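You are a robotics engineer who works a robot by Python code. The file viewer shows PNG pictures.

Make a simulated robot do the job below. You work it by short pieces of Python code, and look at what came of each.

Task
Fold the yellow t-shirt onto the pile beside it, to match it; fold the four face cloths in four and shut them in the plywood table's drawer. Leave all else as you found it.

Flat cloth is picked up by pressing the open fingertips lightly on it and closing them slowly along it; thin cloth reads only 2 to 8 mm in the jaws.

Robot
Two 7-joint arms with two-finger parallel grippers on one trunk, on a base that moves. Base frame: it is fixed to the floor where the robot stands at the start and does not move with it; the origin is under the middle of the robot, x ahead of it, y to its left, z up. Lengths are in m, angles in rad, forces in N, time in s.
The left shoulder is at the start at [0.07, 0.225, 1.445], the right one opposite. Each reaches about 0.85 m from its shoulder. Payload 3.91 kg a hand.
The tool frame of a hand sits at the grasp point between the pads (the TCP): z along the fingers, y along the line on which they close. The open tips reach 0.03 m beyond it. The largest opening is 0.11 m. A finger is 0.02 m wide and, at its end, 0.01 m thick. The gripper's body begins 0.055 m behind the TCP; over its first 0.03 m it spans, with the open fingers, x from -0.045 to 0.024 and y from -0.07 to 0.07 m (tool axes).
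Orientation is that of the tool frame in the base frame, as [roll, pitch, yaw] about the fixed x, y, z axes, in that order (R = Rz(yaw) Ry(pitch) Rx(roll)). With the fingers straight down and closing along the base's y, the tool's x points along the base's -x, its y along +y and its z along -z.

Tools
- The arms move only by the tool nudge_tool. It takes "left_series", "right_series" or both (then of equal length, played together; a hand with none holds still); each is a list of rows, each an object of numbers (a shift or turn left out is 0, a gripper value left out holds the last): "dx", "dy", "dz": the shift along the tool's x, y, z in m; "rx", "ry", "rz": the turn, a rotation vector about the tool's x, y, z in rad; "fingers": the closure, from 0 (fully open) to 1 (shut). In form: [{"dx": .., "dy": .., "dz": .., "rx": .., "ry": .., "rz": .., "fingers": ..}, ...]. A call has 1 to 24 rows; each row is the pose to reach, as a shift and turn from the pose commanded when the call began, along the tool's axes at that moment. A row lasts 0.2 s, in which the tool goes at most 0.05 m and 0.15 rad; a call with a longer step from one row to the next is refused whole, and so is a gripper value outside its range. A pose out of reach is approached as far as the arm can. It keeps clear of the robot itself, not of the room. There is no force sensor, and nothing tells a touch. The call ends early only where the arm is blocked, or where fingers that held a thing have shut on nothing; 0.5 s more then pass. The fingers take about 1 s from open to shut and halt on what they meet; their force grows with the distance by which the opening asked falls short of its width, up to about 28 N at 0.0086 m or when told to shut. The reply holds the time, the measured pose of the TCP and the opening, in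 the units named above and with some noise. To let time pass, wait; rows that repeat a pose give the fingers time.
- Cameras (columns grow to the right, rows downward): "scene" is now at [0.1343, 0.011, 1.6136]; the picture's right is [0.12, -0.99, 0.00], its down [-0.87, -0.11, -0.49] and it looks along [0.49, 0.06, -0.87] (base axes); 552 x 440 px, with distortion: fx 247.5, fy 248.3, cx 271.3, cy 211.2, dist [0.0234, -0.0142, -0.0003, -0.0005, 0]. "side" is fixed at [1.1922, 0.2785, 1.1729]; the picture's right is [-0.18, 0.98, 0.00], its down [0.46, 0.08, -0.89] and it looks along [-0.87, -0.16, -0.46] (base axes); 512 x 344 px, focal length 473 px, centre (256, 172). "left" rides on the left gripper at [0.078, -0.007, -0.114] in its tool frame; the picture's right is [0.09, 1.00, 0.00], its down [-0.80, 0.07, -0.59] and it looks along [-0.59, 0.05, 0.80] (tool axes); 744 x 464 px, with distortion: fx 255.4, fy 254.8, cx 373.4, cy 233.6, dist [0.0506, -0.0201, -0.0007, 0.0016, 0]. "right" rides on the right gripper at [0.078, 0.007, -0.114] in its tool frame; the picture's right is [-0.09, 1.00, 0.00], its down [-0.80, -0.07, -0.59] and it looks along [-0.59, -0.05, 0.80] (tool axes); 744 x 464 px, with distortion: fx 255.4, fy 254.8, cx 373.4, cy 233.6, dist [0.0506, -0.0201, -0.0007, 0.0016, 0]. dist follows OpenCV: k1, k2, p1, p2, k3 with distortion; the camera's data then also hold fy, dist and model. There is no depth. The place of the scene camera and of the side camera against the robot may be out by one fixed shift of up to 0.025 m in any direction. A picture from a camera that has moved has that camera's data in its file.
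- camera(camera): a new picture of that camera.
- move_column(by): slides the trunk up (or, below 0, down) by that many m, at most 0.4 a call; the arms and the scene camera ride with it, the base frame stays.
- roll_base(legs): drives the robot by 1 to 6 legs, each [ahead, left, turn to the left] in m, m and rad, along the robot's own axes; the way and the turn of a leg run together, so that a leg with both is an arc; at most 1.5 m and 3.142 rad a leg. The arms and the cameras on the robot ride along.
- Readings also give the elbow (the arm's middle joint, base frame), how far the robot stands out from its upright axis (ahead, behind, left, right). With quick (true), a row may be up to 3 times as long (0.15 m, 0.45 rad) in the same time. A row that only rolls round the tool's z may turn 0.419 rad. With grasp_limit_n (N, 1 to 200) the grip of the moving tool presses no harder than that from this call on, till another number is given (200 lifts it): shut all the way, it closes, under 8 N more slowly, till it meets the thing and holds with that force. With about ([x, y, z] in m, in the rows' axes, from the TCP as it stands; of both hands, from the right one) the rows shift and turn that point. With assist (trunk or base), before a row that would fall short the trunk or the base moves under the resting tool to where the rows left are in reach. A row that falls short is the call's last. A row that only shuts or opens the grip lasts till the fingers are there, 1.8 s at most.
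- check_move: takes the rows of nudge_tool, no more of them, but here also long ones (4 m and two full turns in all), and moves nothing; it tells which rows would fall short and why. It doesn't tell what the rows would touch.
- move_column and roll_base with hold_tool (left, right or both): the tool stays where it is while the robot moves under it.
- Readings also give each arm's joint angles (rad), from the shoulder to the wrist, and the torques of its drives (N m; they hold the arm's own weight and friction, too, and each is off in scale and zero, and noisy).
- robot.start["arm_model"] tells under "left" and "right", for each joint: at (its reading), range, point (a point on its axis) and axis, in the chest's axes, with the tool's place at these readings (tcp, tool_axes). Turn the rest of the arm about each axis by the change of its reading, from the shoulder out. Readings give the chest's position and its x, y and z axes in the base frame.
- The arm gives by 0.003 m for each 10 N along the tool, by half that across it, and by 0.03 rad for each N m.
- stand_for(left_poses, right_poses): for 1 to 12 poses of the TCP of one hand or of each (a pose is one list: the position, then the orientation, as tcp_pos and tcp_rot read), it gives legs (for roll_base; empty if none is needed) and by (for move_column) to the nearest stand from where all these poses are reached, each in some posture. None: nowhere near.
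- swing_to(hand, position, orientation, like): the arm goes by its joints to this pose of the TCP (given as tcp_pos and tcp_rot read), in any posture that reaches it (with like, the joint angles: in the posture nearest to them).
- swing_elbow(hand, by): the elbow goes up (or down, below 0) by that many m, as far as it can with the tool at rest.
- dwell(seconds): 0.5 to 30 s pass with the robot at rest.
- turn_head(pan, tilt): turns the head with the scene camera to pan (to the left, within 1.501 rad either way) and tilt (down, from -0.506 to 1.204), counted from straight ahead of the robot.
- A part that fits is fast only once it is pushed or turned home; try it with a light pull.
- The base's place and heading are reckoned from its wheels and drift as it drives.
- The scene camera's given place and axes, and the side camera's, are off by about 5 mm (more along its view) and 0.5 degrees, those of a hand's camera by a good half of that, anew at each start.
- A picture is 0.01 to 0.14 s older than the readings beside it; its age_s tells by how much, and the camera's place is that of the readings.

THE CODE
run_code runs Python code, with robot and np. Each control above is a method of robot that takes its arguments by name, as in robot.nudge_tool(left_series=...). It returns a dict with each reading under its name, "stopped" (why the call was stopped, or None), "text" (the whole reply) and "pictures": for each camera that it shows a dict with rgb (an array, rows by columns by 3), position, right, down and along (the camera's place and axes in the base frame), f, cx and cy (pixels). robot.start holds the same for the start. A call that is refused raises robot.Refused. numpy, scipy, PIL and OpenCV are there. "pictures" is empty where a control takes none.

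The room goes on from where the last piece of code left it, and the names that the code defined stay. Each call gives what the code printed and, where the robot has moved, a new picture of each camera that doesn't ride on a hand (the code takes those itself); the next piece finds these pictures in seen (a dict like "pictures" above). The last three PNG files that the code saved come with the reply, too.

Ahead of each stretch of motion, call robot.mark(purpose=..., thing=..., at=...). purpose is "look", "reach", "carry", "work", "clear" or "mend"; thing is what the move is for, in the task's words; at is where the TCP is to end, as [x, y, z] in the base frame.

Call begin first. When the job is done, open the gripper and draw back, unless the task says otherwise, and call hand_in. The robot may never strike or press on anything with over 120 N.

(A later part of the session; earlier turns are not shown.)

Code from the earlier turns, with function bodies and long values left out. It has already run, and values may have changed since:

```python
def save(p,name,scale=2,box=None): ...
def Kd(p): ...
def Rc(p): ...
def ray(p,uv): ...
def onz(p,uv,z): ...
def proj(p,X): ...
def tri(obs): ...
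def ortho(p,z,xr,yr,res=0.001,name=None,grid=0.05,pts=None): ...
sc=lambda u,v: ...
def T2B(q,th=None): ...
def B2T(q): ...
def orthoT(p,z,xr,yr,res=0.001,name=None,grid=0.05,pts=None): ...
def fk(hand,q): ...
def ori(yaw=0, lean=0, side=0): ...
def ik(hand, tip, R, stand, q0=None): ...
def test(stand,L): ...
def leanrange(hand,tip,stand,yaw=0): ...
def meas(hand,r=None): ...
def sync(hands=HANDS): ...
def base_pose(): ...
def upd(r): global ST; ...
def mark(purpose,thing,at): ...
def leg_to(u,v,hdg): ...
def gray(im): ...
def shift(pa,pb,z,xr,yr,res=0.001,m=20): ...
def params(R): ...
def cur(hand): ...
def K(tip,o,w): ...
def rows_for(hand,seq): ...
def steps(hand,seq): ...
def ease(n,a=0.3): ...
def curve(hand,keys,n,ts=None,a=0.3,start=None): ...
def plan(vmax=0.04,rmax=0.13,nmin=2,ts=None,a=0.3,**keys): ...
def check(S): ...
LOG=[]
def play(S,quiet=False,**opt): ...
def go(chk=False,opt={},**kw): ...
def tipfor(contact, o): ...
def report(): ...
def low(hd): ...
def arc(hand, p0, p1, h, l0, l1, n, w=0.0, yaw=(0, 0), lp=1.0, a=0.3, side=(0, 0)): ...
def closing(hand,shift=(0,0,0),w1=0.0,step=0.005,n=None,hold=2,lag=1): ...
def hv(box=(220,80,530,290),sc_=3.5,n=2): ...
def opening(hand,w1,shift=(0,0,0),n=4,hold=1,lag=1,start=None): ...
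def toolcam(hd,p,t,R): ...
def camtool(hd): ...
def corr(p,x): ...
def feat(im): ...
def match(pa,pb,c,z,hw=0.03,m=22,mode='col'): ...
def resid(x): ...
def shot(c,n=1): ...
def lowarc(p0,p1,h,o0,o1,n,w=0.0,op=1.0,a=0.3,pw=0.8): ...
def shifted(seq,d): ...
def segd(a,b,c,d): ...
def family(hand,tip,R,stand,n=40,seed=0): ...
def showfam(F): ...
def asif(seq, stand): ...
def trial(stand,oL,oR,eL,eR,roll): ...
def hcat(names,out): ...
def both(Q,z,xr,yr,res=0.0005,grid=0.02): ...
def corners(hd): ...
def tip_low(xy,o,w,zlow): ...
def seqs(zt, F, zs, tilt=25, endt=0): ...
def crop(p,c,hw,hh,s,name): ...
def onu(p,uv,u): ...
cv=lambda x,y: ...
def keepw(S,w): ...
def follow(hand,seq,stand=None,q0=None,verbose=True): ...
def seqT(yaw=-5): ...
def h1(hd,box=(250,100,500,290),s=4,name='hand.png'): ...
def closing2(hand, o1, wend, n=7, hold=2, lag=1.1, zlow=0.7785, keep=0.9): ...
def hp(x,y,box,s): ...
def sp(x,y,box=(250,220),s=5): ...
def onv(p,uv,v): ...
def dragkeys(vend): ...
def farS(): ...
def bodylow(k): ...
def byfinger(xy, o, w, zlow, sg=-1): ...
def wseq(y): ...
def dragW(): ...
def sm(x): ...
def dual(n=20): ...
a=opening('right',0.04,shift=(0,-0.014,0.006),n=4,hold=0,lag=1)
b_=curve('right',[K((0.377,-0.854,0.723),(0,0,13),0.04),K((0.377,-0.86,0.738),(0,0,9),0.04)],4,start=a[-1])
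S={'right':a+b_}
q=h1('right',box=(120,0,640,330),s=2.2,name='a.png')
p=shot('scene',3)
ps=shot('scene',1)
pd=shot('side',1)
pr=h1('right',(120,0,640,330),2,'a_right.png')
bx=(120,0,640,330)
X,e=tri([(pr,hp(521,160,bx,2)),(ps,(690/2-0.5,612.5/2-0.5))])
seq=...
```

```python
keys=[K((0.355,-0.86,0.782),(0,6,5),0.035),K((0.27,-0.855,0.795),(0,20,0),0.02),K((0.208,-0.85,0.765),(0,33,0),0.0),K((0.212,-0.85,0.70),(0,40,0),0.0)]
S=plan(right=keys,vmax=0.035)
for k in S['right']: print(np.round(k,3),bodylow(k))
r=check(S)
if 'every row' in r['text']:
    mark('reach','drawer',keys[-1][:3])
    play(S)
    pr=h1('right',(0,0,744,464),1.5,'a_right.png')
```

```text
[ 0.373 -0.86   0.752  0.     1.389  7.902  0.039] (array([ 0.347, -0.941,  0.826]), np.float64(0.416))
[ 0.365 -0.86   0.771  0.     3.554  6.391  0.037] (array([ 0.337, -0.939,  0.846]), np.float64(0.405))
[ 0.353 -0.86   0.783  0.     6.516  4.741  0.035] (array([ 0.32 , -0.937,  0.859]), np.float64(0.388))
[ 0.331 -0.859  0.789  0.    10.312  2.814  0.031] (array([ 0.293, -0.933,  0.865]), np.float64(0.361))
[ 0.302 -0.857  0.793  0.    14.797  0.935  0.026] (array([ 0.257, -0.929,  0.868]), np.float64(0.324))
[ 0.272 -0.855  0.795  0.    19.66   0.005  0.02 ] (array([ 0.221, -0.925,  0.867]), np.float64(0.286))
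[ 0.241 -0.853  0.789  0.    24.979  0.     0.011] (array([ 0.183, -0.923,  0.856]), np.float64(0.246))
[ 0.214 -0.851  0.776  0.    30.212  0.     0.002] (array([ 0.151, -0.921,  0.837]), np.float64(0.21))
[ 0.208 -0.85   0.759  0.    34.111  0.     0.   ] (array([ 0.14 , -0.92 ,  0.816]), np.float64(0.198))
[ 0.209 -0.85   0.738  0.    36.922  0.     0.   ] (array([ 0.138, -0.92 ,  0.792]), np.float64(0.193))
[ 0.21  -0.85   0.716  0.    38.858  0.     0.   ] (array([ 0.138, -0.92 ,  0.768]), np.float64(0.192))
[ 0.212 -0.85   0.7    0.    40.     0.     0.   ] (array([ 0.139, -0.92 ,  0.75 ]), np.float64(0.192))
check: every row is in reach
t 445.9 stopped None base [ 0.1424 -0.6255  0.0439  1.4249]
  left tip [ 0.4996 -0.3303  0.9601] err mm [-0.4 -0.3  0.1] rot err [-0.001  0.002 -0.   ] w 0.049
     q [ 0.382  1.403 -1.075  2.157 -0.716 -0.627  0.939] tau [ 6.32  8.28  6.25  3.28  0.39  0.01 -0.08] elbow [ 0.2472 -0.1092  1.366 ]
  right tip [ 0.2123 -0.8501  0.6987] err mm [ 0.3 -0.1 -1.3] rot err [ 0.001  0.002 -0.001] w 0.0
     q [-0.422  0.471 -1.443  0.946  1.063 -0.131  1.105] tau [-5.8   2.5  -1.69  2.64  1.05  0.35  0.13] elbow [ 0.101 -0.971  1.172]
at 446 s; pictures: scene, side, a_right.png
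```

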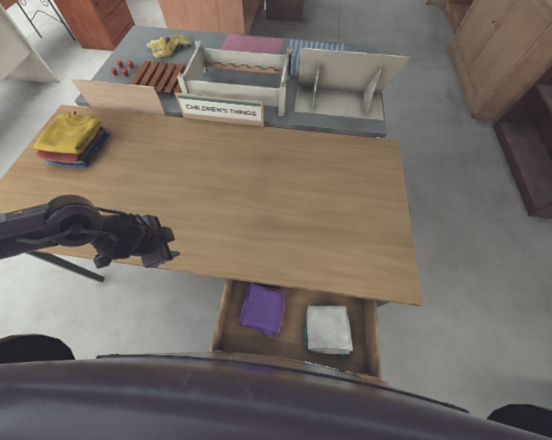

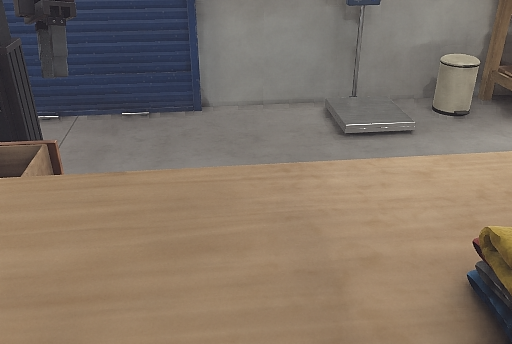

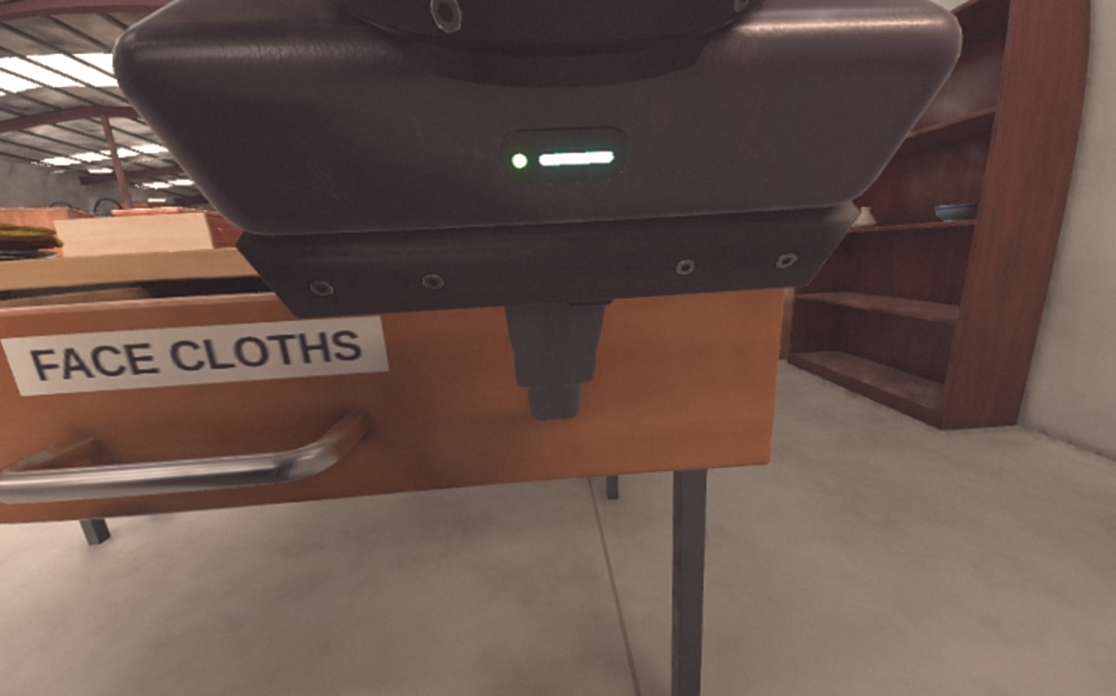

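```python
B=(0,0,744,464)
for xy in [(770,463),(560,477),(300,497),(20,521)]:
    print(B2T(onz(pr,hp(*xy,B,1.5),0.638)))
for xy in [(770,463),(560,477),(300,497),(20,521),(783,289),(250,295),(10,309),(362,425),(388,371),(381,318)]:
    print(xy,onu(pr,hp(*xy,B,1.5),0.243))
ps=shot('scene',3)
save(ps,'b_scene.png',5,(200,260,430,395))
PR_OPEN=pr
```

```text
[ 0.2465 -0.9701  0.638 ]
[ 0.2485 -0.8525  0.638 ]
[ 0.2525 -0.7126  0.638 ]
[ 0.2518 -0.5718  0.638 ]
(770, 463) [ 0.243  -0.9678  0.6402]
(560, 477) [ 0.243  -0.8522  0.6415]
(300, 497) [ 0.243  -0.7191  0.6439]
(20, 521) [ 0.243  -0.5843  0.6435]
(783, 289) [ 0.243  -0.9672  0.7355]
(250, 295) [ 0.243  -0.718   0.7474]
(10, 309) [ 0.243  -0.6173  0.7475]
(362, 425) [ 0.243  -0.7552  0.6804]
(388, 371) [ 0.243  -0.7716  0.7074]
(381, 318) [ 0.243  -0.7724  0.7335]
at 446 s; pictures: b_scene.png
```

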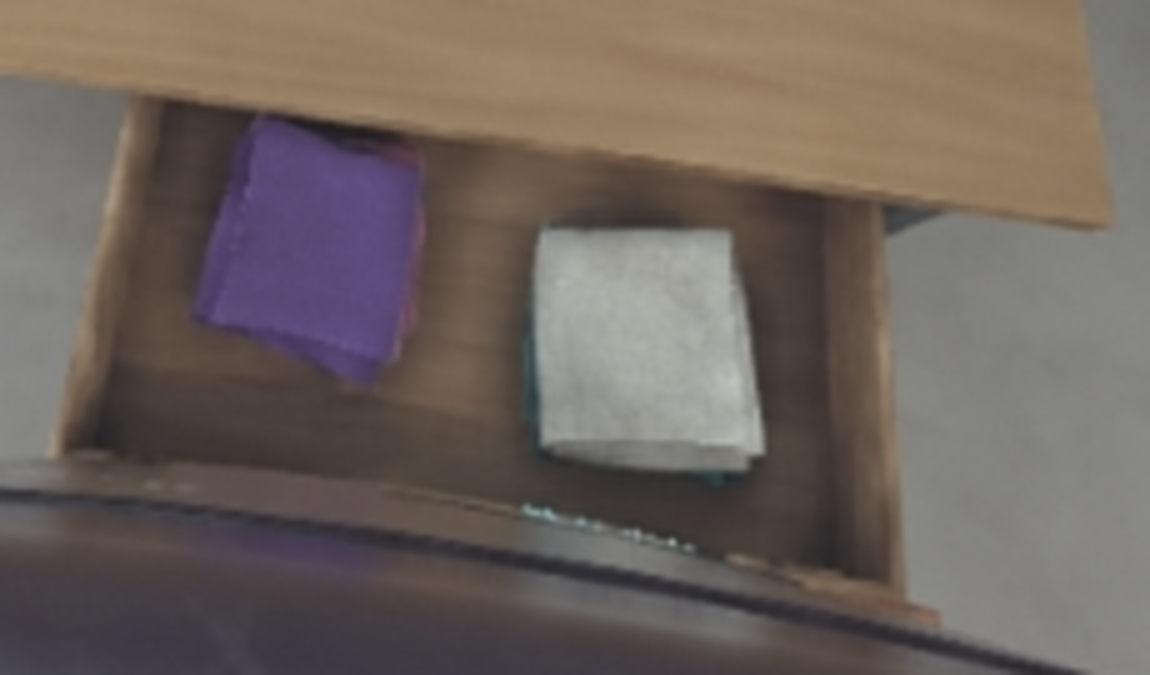

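```python
us=[0.222,0.234,0.247,0.263,0.283,0.305,0.327,0.349,0.371,0.393,0.413,0.431,0.446,0.458,0.467,0.474,0.479,0.482]
S={'right':[K((u,-0.85,0.70),(0,40,0),0.0) for u in us]}
r=check(S)
if 'every row' in r['text']:
    mark('work','drawer',S['right'][-1][:3])
    play(S)
    pr=h1('right',(0,0,744,464),1.5,'a_right.png')
    ps=shot('scene',3)
    save(ps,'b_scene.png',5,(200,240,430,375))
```

```text
check: every row is in reach
t 449.8 stopped None base [ 0.1421 -0.6255 -0.0134  1.4256]
  left tip [ 0.496  -0.3309  0.9617] err mm [-4.  -0.9  1.7] rot err [-0.    -0.002 -0.001] w 0.049
     q [ 0.382  1.401 -1.075  2.155 -0.714 -0.628  0.937] tau [ 5.92  7.88  6.39  3.12  0.45  0.01 -0.1 ] elbow [ 0.2482 -0.1095  1.366 ]
  right tip [ 0.4583 -0.8528  0.698 ] err mm [-23.7  -2.8  -2. ] rot err [-0.008  0.031  0.002] w 0.0
     q [-0.017  0.592 -1.312  1.157  0.565 -0.368  1.094] tau [24.71  0.44 12.41  7.51  4.76  3.19 -0.03] elbow [ 0.2113 -1.0035  1.166 ]
at 450 s; pictures: scene, side, a_right.png, b_scene.png
```

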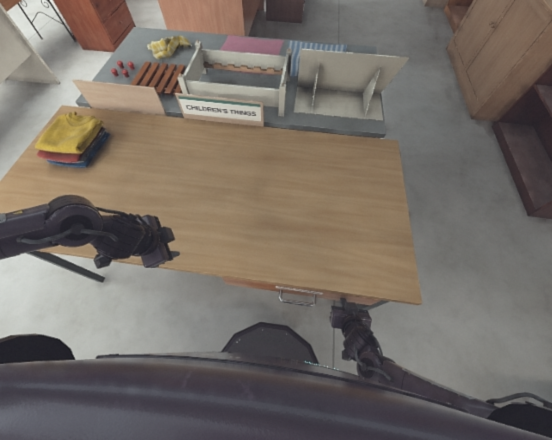

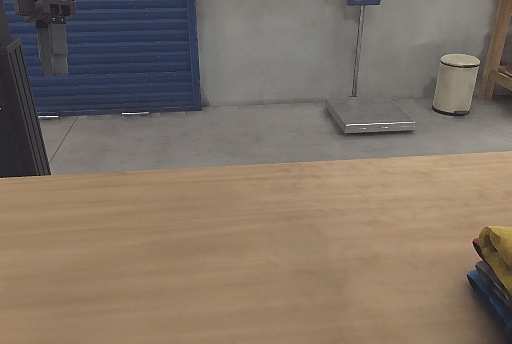

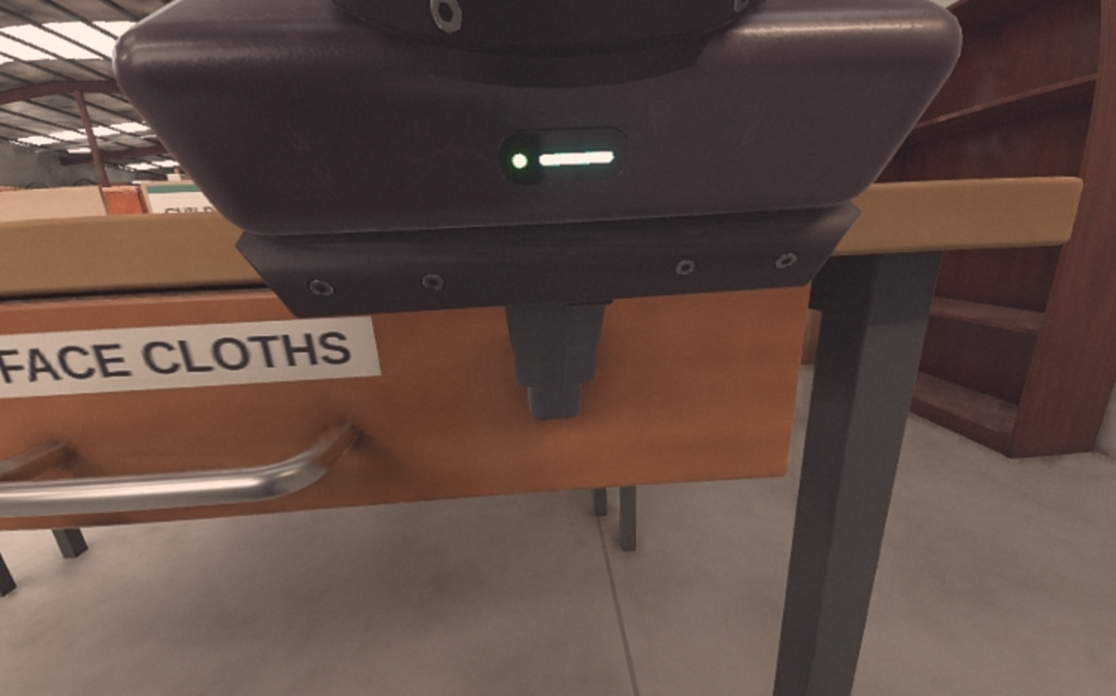

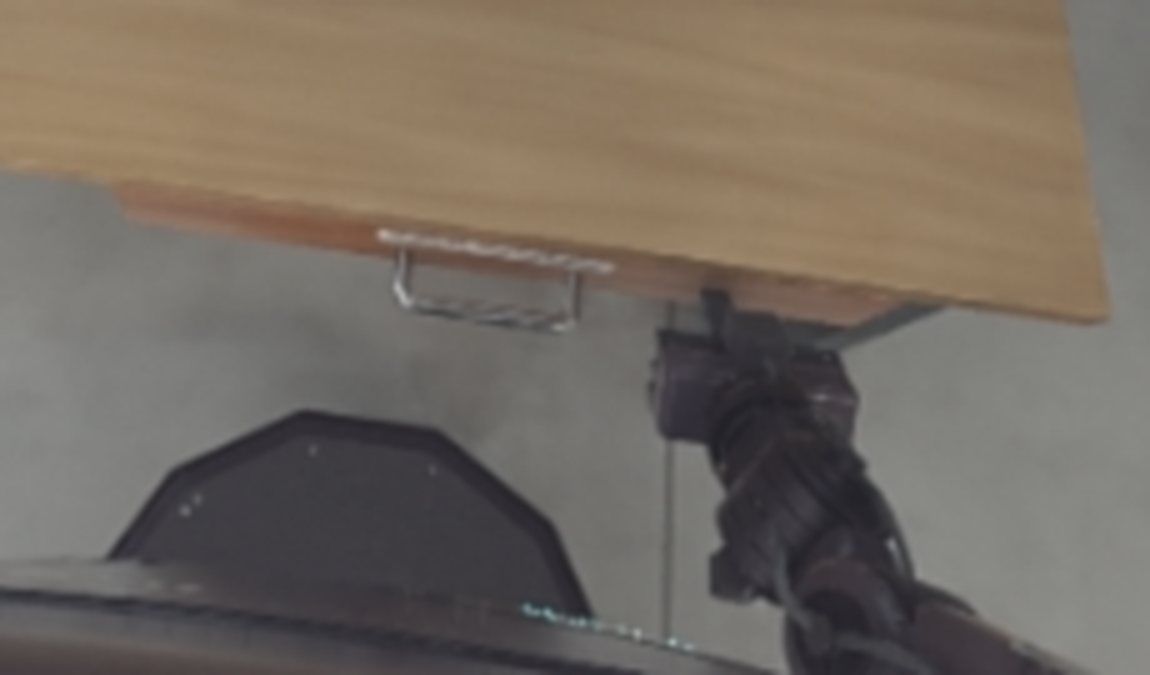

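```python
def S5(x,y): return sp(x,y,(200,240),5)
for nm,h,s in [('table corner top',(1082,179),(1110,314)),('front bottom right',(786,475),(848,323)),('label bottom right',(381,374),(611,272)),('handle root',(350,435),(577,274))]:
    X,e=tri([(pr,hp(*h,B,1.5)),(ps,S5(*s))]);print(nm,B2T(X),e)
for xy in [(786,475),(560,490),(300,511),(20,530)]:
    print(B2T(onz(pr,hp(*xy,B,1.5),0.638)))
print('cam',B2T(pr['position']),B2T(PR_OPEN['position']))
save(np.rot90(pr['rgb'],2),'c1.png',5,(0,120,200,260))
save(np.rot90(pr['rgb'],2),'c2.png',5,(500,100,744,330))
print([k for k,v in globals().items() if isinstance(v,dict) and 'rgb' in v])
print(len(LOG))
for c,r_ in LOG:
    t=c['right'][0]
    if 0.66<t[2]<0.70 and t[0]<0.47 and abs(t[1]+0.695)<0.02: print(r_['t'],t,r_['right_gripper_width'],np.array(r_['right_joint torques']), B2T(r_['right_tcp_pos']) if 'right_tcp_pos' in r_ else list(r_.keys()))
```

```text
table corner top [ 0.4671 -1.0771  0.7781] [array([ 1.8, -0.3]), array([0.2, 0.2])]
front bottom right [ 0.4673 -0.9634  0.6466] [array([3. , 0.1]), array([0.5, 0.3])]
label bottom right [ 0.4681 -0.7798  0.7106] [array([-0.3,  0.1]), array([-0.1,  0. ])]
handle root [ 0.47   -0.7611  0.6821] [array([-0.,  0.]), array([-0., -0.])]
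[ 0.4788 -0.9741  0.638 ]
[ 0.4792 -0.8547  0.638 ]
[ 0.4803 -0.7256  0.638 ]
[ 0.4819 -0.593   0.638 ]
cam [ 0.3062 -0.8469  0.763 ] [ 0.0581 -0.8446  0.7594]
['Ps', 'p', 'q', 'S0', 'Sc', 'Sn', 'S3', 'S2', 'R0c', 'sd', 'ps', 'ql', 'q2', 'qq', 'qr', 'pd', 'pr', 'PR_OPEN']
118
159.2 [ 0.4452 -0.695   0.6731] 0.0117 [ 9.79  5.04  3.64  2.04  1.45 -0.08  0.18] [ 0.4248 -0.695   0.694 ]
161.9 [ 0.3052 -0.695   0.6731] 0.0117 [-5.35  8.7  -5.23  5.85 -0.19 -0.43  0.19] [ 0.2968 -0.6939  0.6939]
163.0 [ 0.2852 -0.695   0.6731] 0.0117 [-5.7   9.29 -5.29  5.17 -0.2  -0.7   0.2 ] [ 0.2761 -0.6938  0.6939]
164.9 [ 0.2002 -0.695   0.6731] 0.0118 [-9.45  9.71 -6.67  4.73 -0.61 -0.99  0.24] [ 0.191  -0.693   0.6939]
at 450 s; pictures: c1.png, c2.png
```

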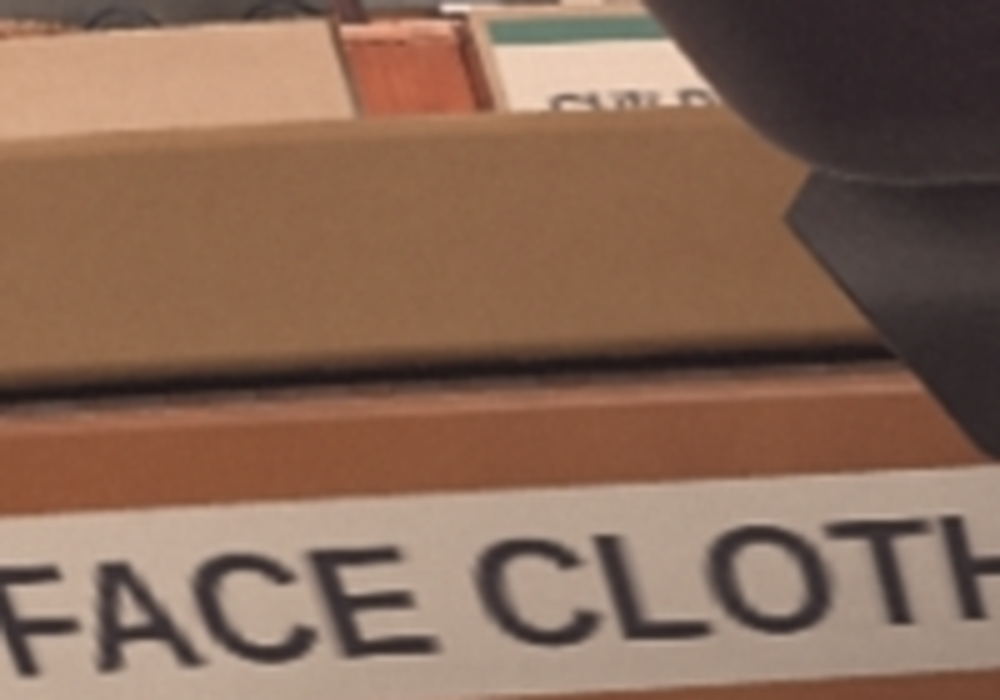

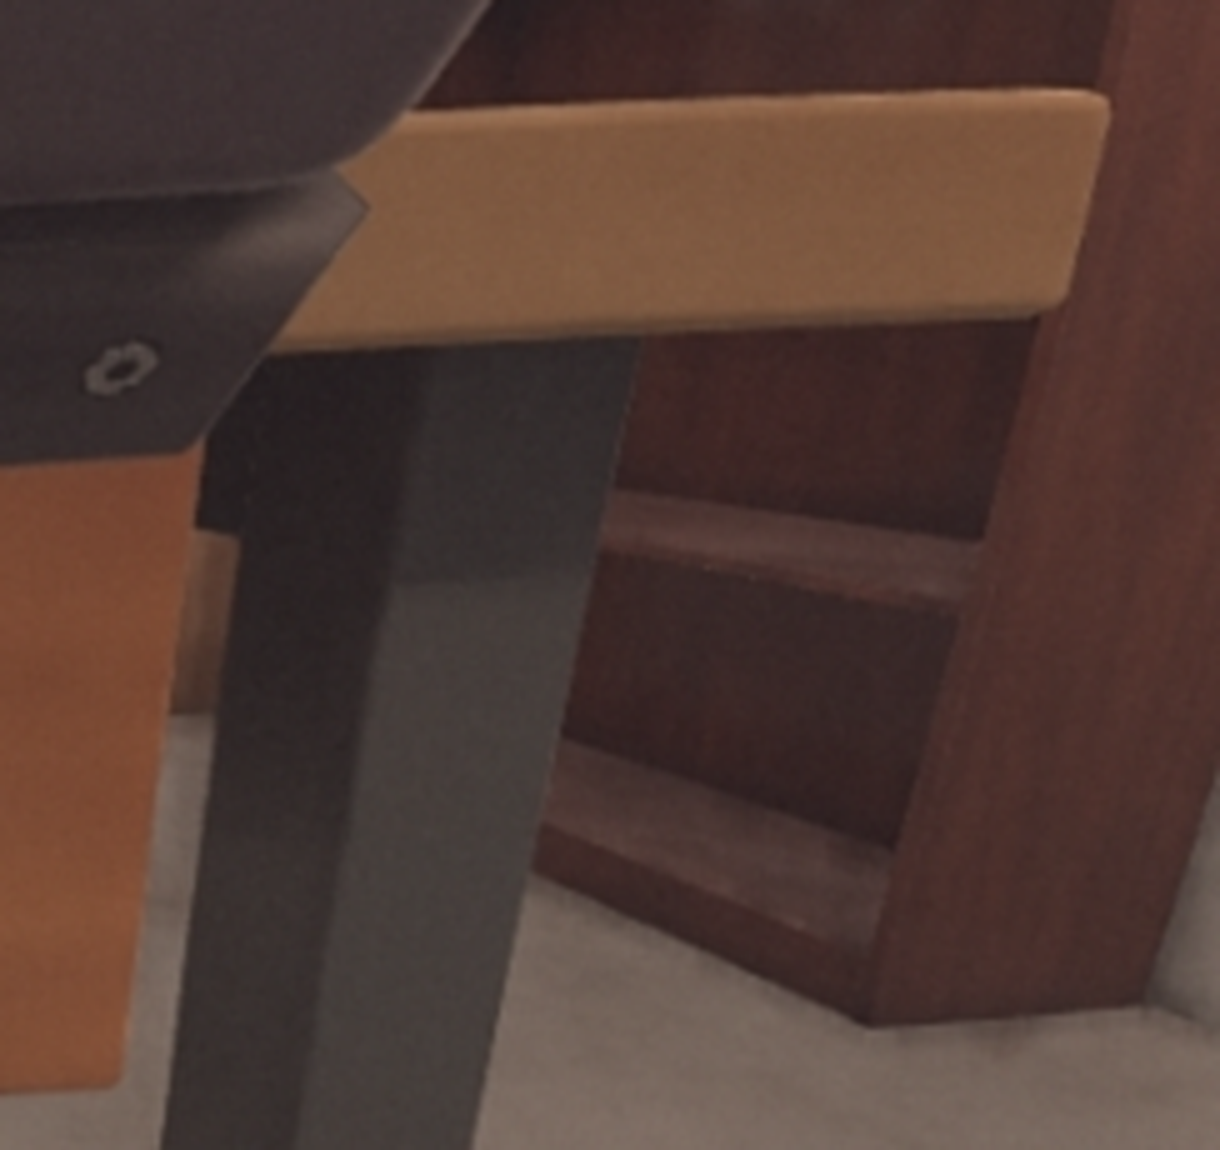

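```python
keys=[K((0.435,-0.85,0.702),(0,40,0),0.0),K((0.385,-0.85,0.73),(0,35,0),0.04),K((0.34,-0.85,0.81),(0,25,0),0.10)]
S=plan(right=keys,vmax=0.035)
for k in S['right']: print(np.round(k,3),bodylow(k))
r=check(S)
if 'every row' in r['text']:
    mark('clear','drawer',keys[-1][:3])
    play(S)
    pr=h1('right',(0,0,744,464),1.5,'a_right.png')
    ps=shot('scene',3)
    save(ps,'b_scene.png',2)
    save(ps,'c_pile.png',8,(20,95,130,180))
```

```text
[ 0.46 -0.85  0.7   0.   40.    0.    0.  ] (array([ 0.387, -0.92 ,  0.75 ]), np.float64(0.44))
[ 0.43  -0.85   0.703  0.    39.935  0.     0.001] (array([ 0.357, -0.92 ,  0.752]), np.float64(0.41))
[ 0.399 -0.85   0.718  0.    37.079  0.     0.024] (array([ 0.328, -0.92 ,  0.771]), np.float64(0.384))
[ 0.375 -0.85   0.741  0.    33.394  0.     0.051] (array([ 0.308, -0.92 ,  0.799]), np.float64(0.366))
[ 0.356 -0.85   0.767  0.    29.977  0.     0.073] (array([ 0.293, -0.92 ,  0.828]), np.float64(0.353))
[ 0.345 -0.85   0.792  0.    26.986  0.     0.09 ] (array([ 0.285, -0.92 ,  0.857]), np.float64(0.346))
[ 0.34 -0.85  0.81  0.   25.    0.    0.1 ] (array([ 0.282, -0.92 ,  0.877]), np.float64(0.345))
check: every row is in reach
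t 452.3 stopped None base [ 0.1424 -0.6255  0.0439  1.4253]
  left tip [ 0.4998 -0.3307  0.9602] err mm [-0.2 -0.7  0.2] rot err [-0.001  0.002 -0.   ] w 0.049
     q [ 0.382  1.405 -1.075  2.159 -0.712 -0.628  0.937] tau [ 6.34  8.    6.46  3.12  0.31  0.01 -0.08] elbow [ 0.2472 -0.1092  1.367 ]
  right tip [ 0.3398 -0.8503  0.8094] err mm [-0.2 -0.3 -0.6] rot err [-0.001  0.001 -0.   ] w 0.0998
     q [-0.206  1.    -1.356  1.878  0.621 -0.709  1.004] tau [-0.43  6.18  0.13  5.65  0.56  0.26  0.04] elbow [ 0.1784 -1.0939  1.25  ]
at 452 s; pictures: scene, side, a_right.png, b_scene.png, c_pile.png
```

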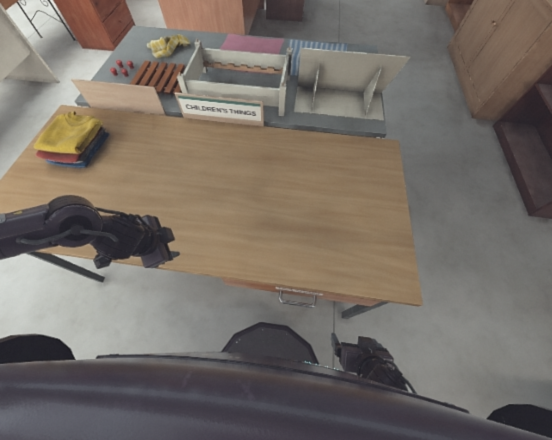

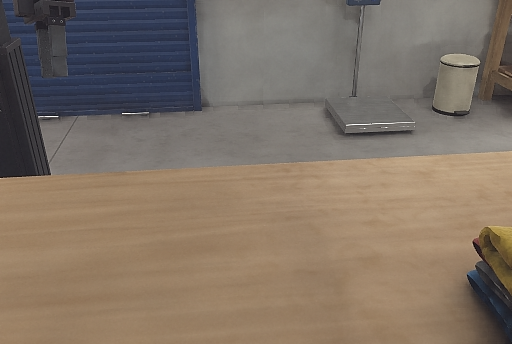

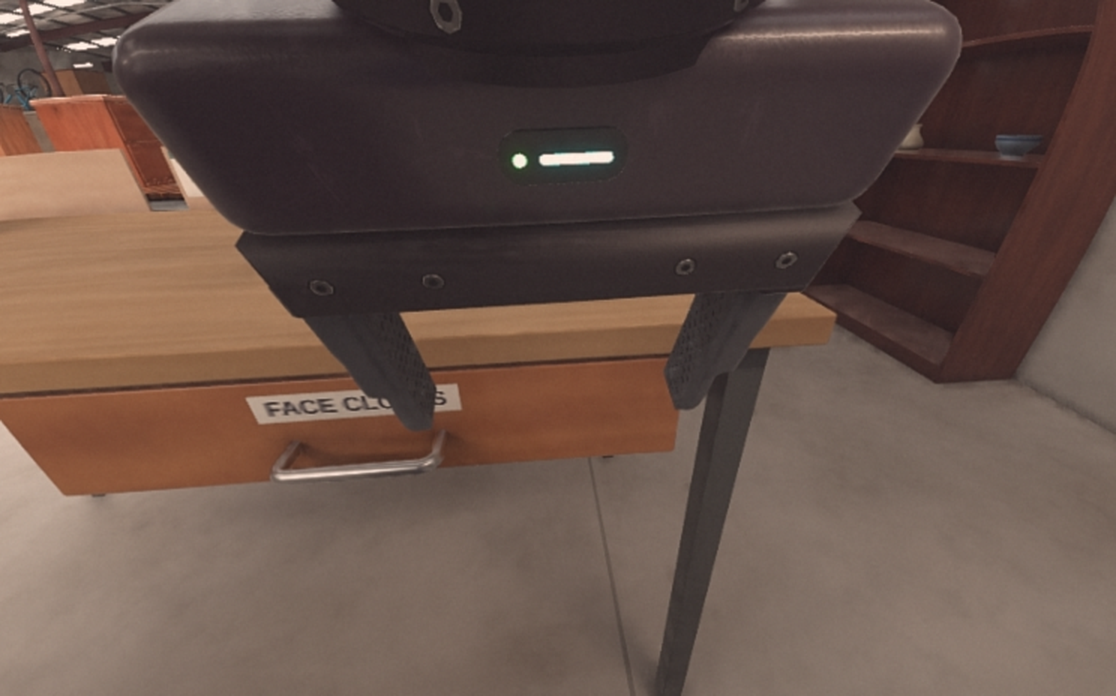

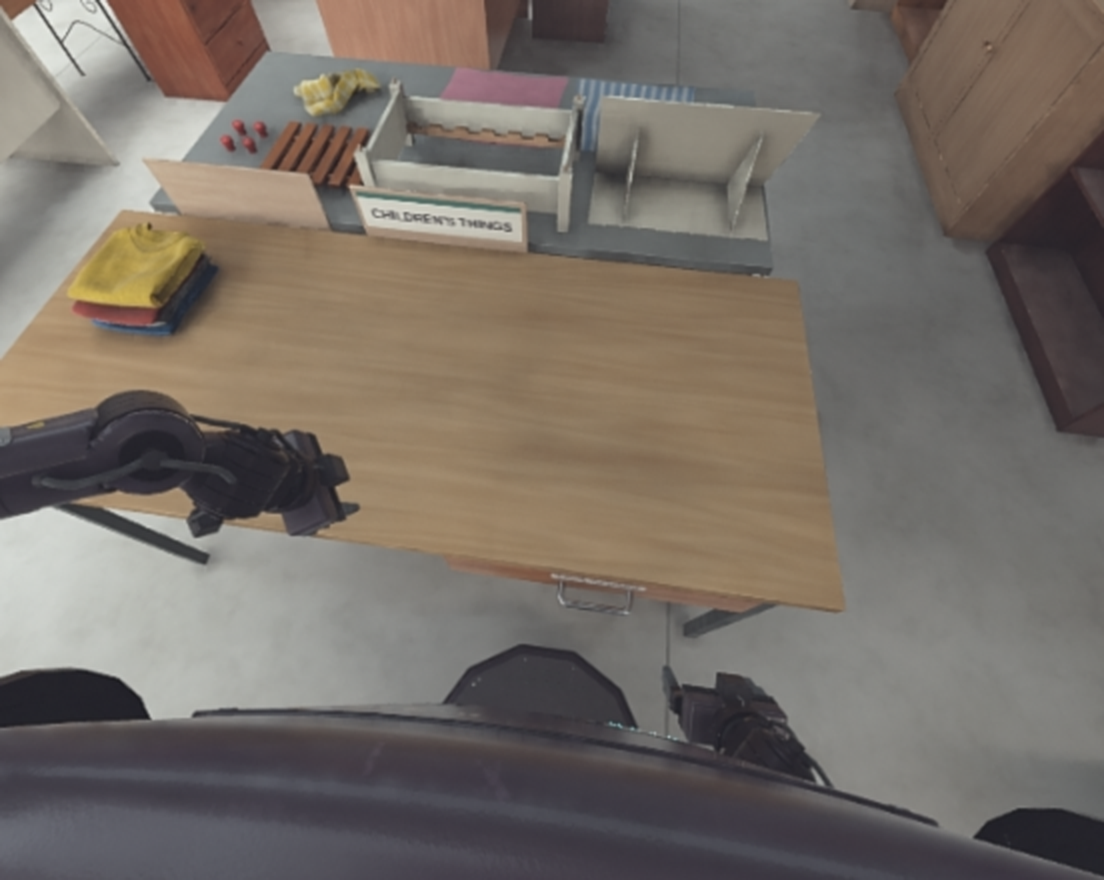

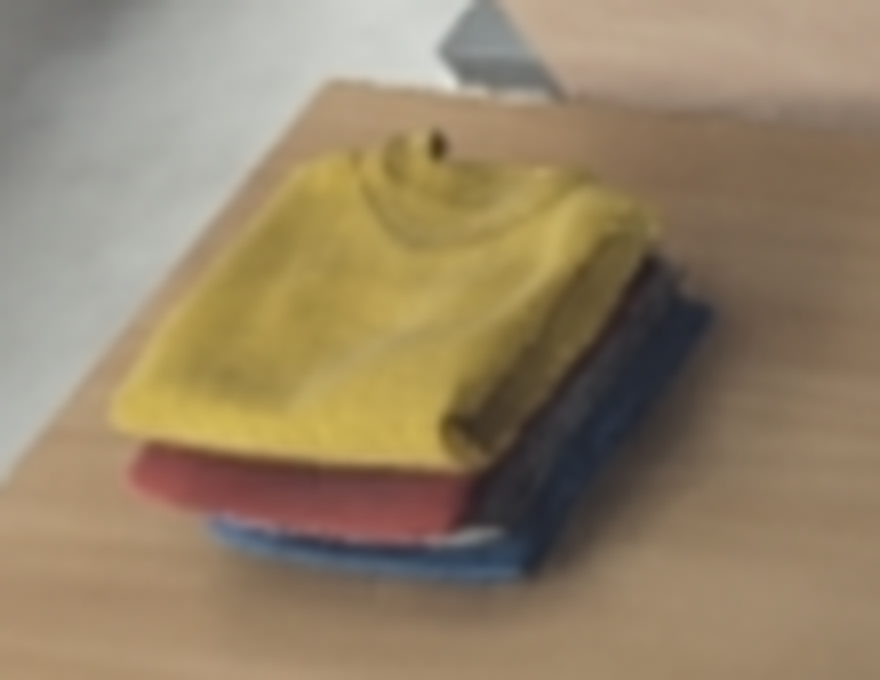

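Request:
hand_in()

```text
Handed in.
```

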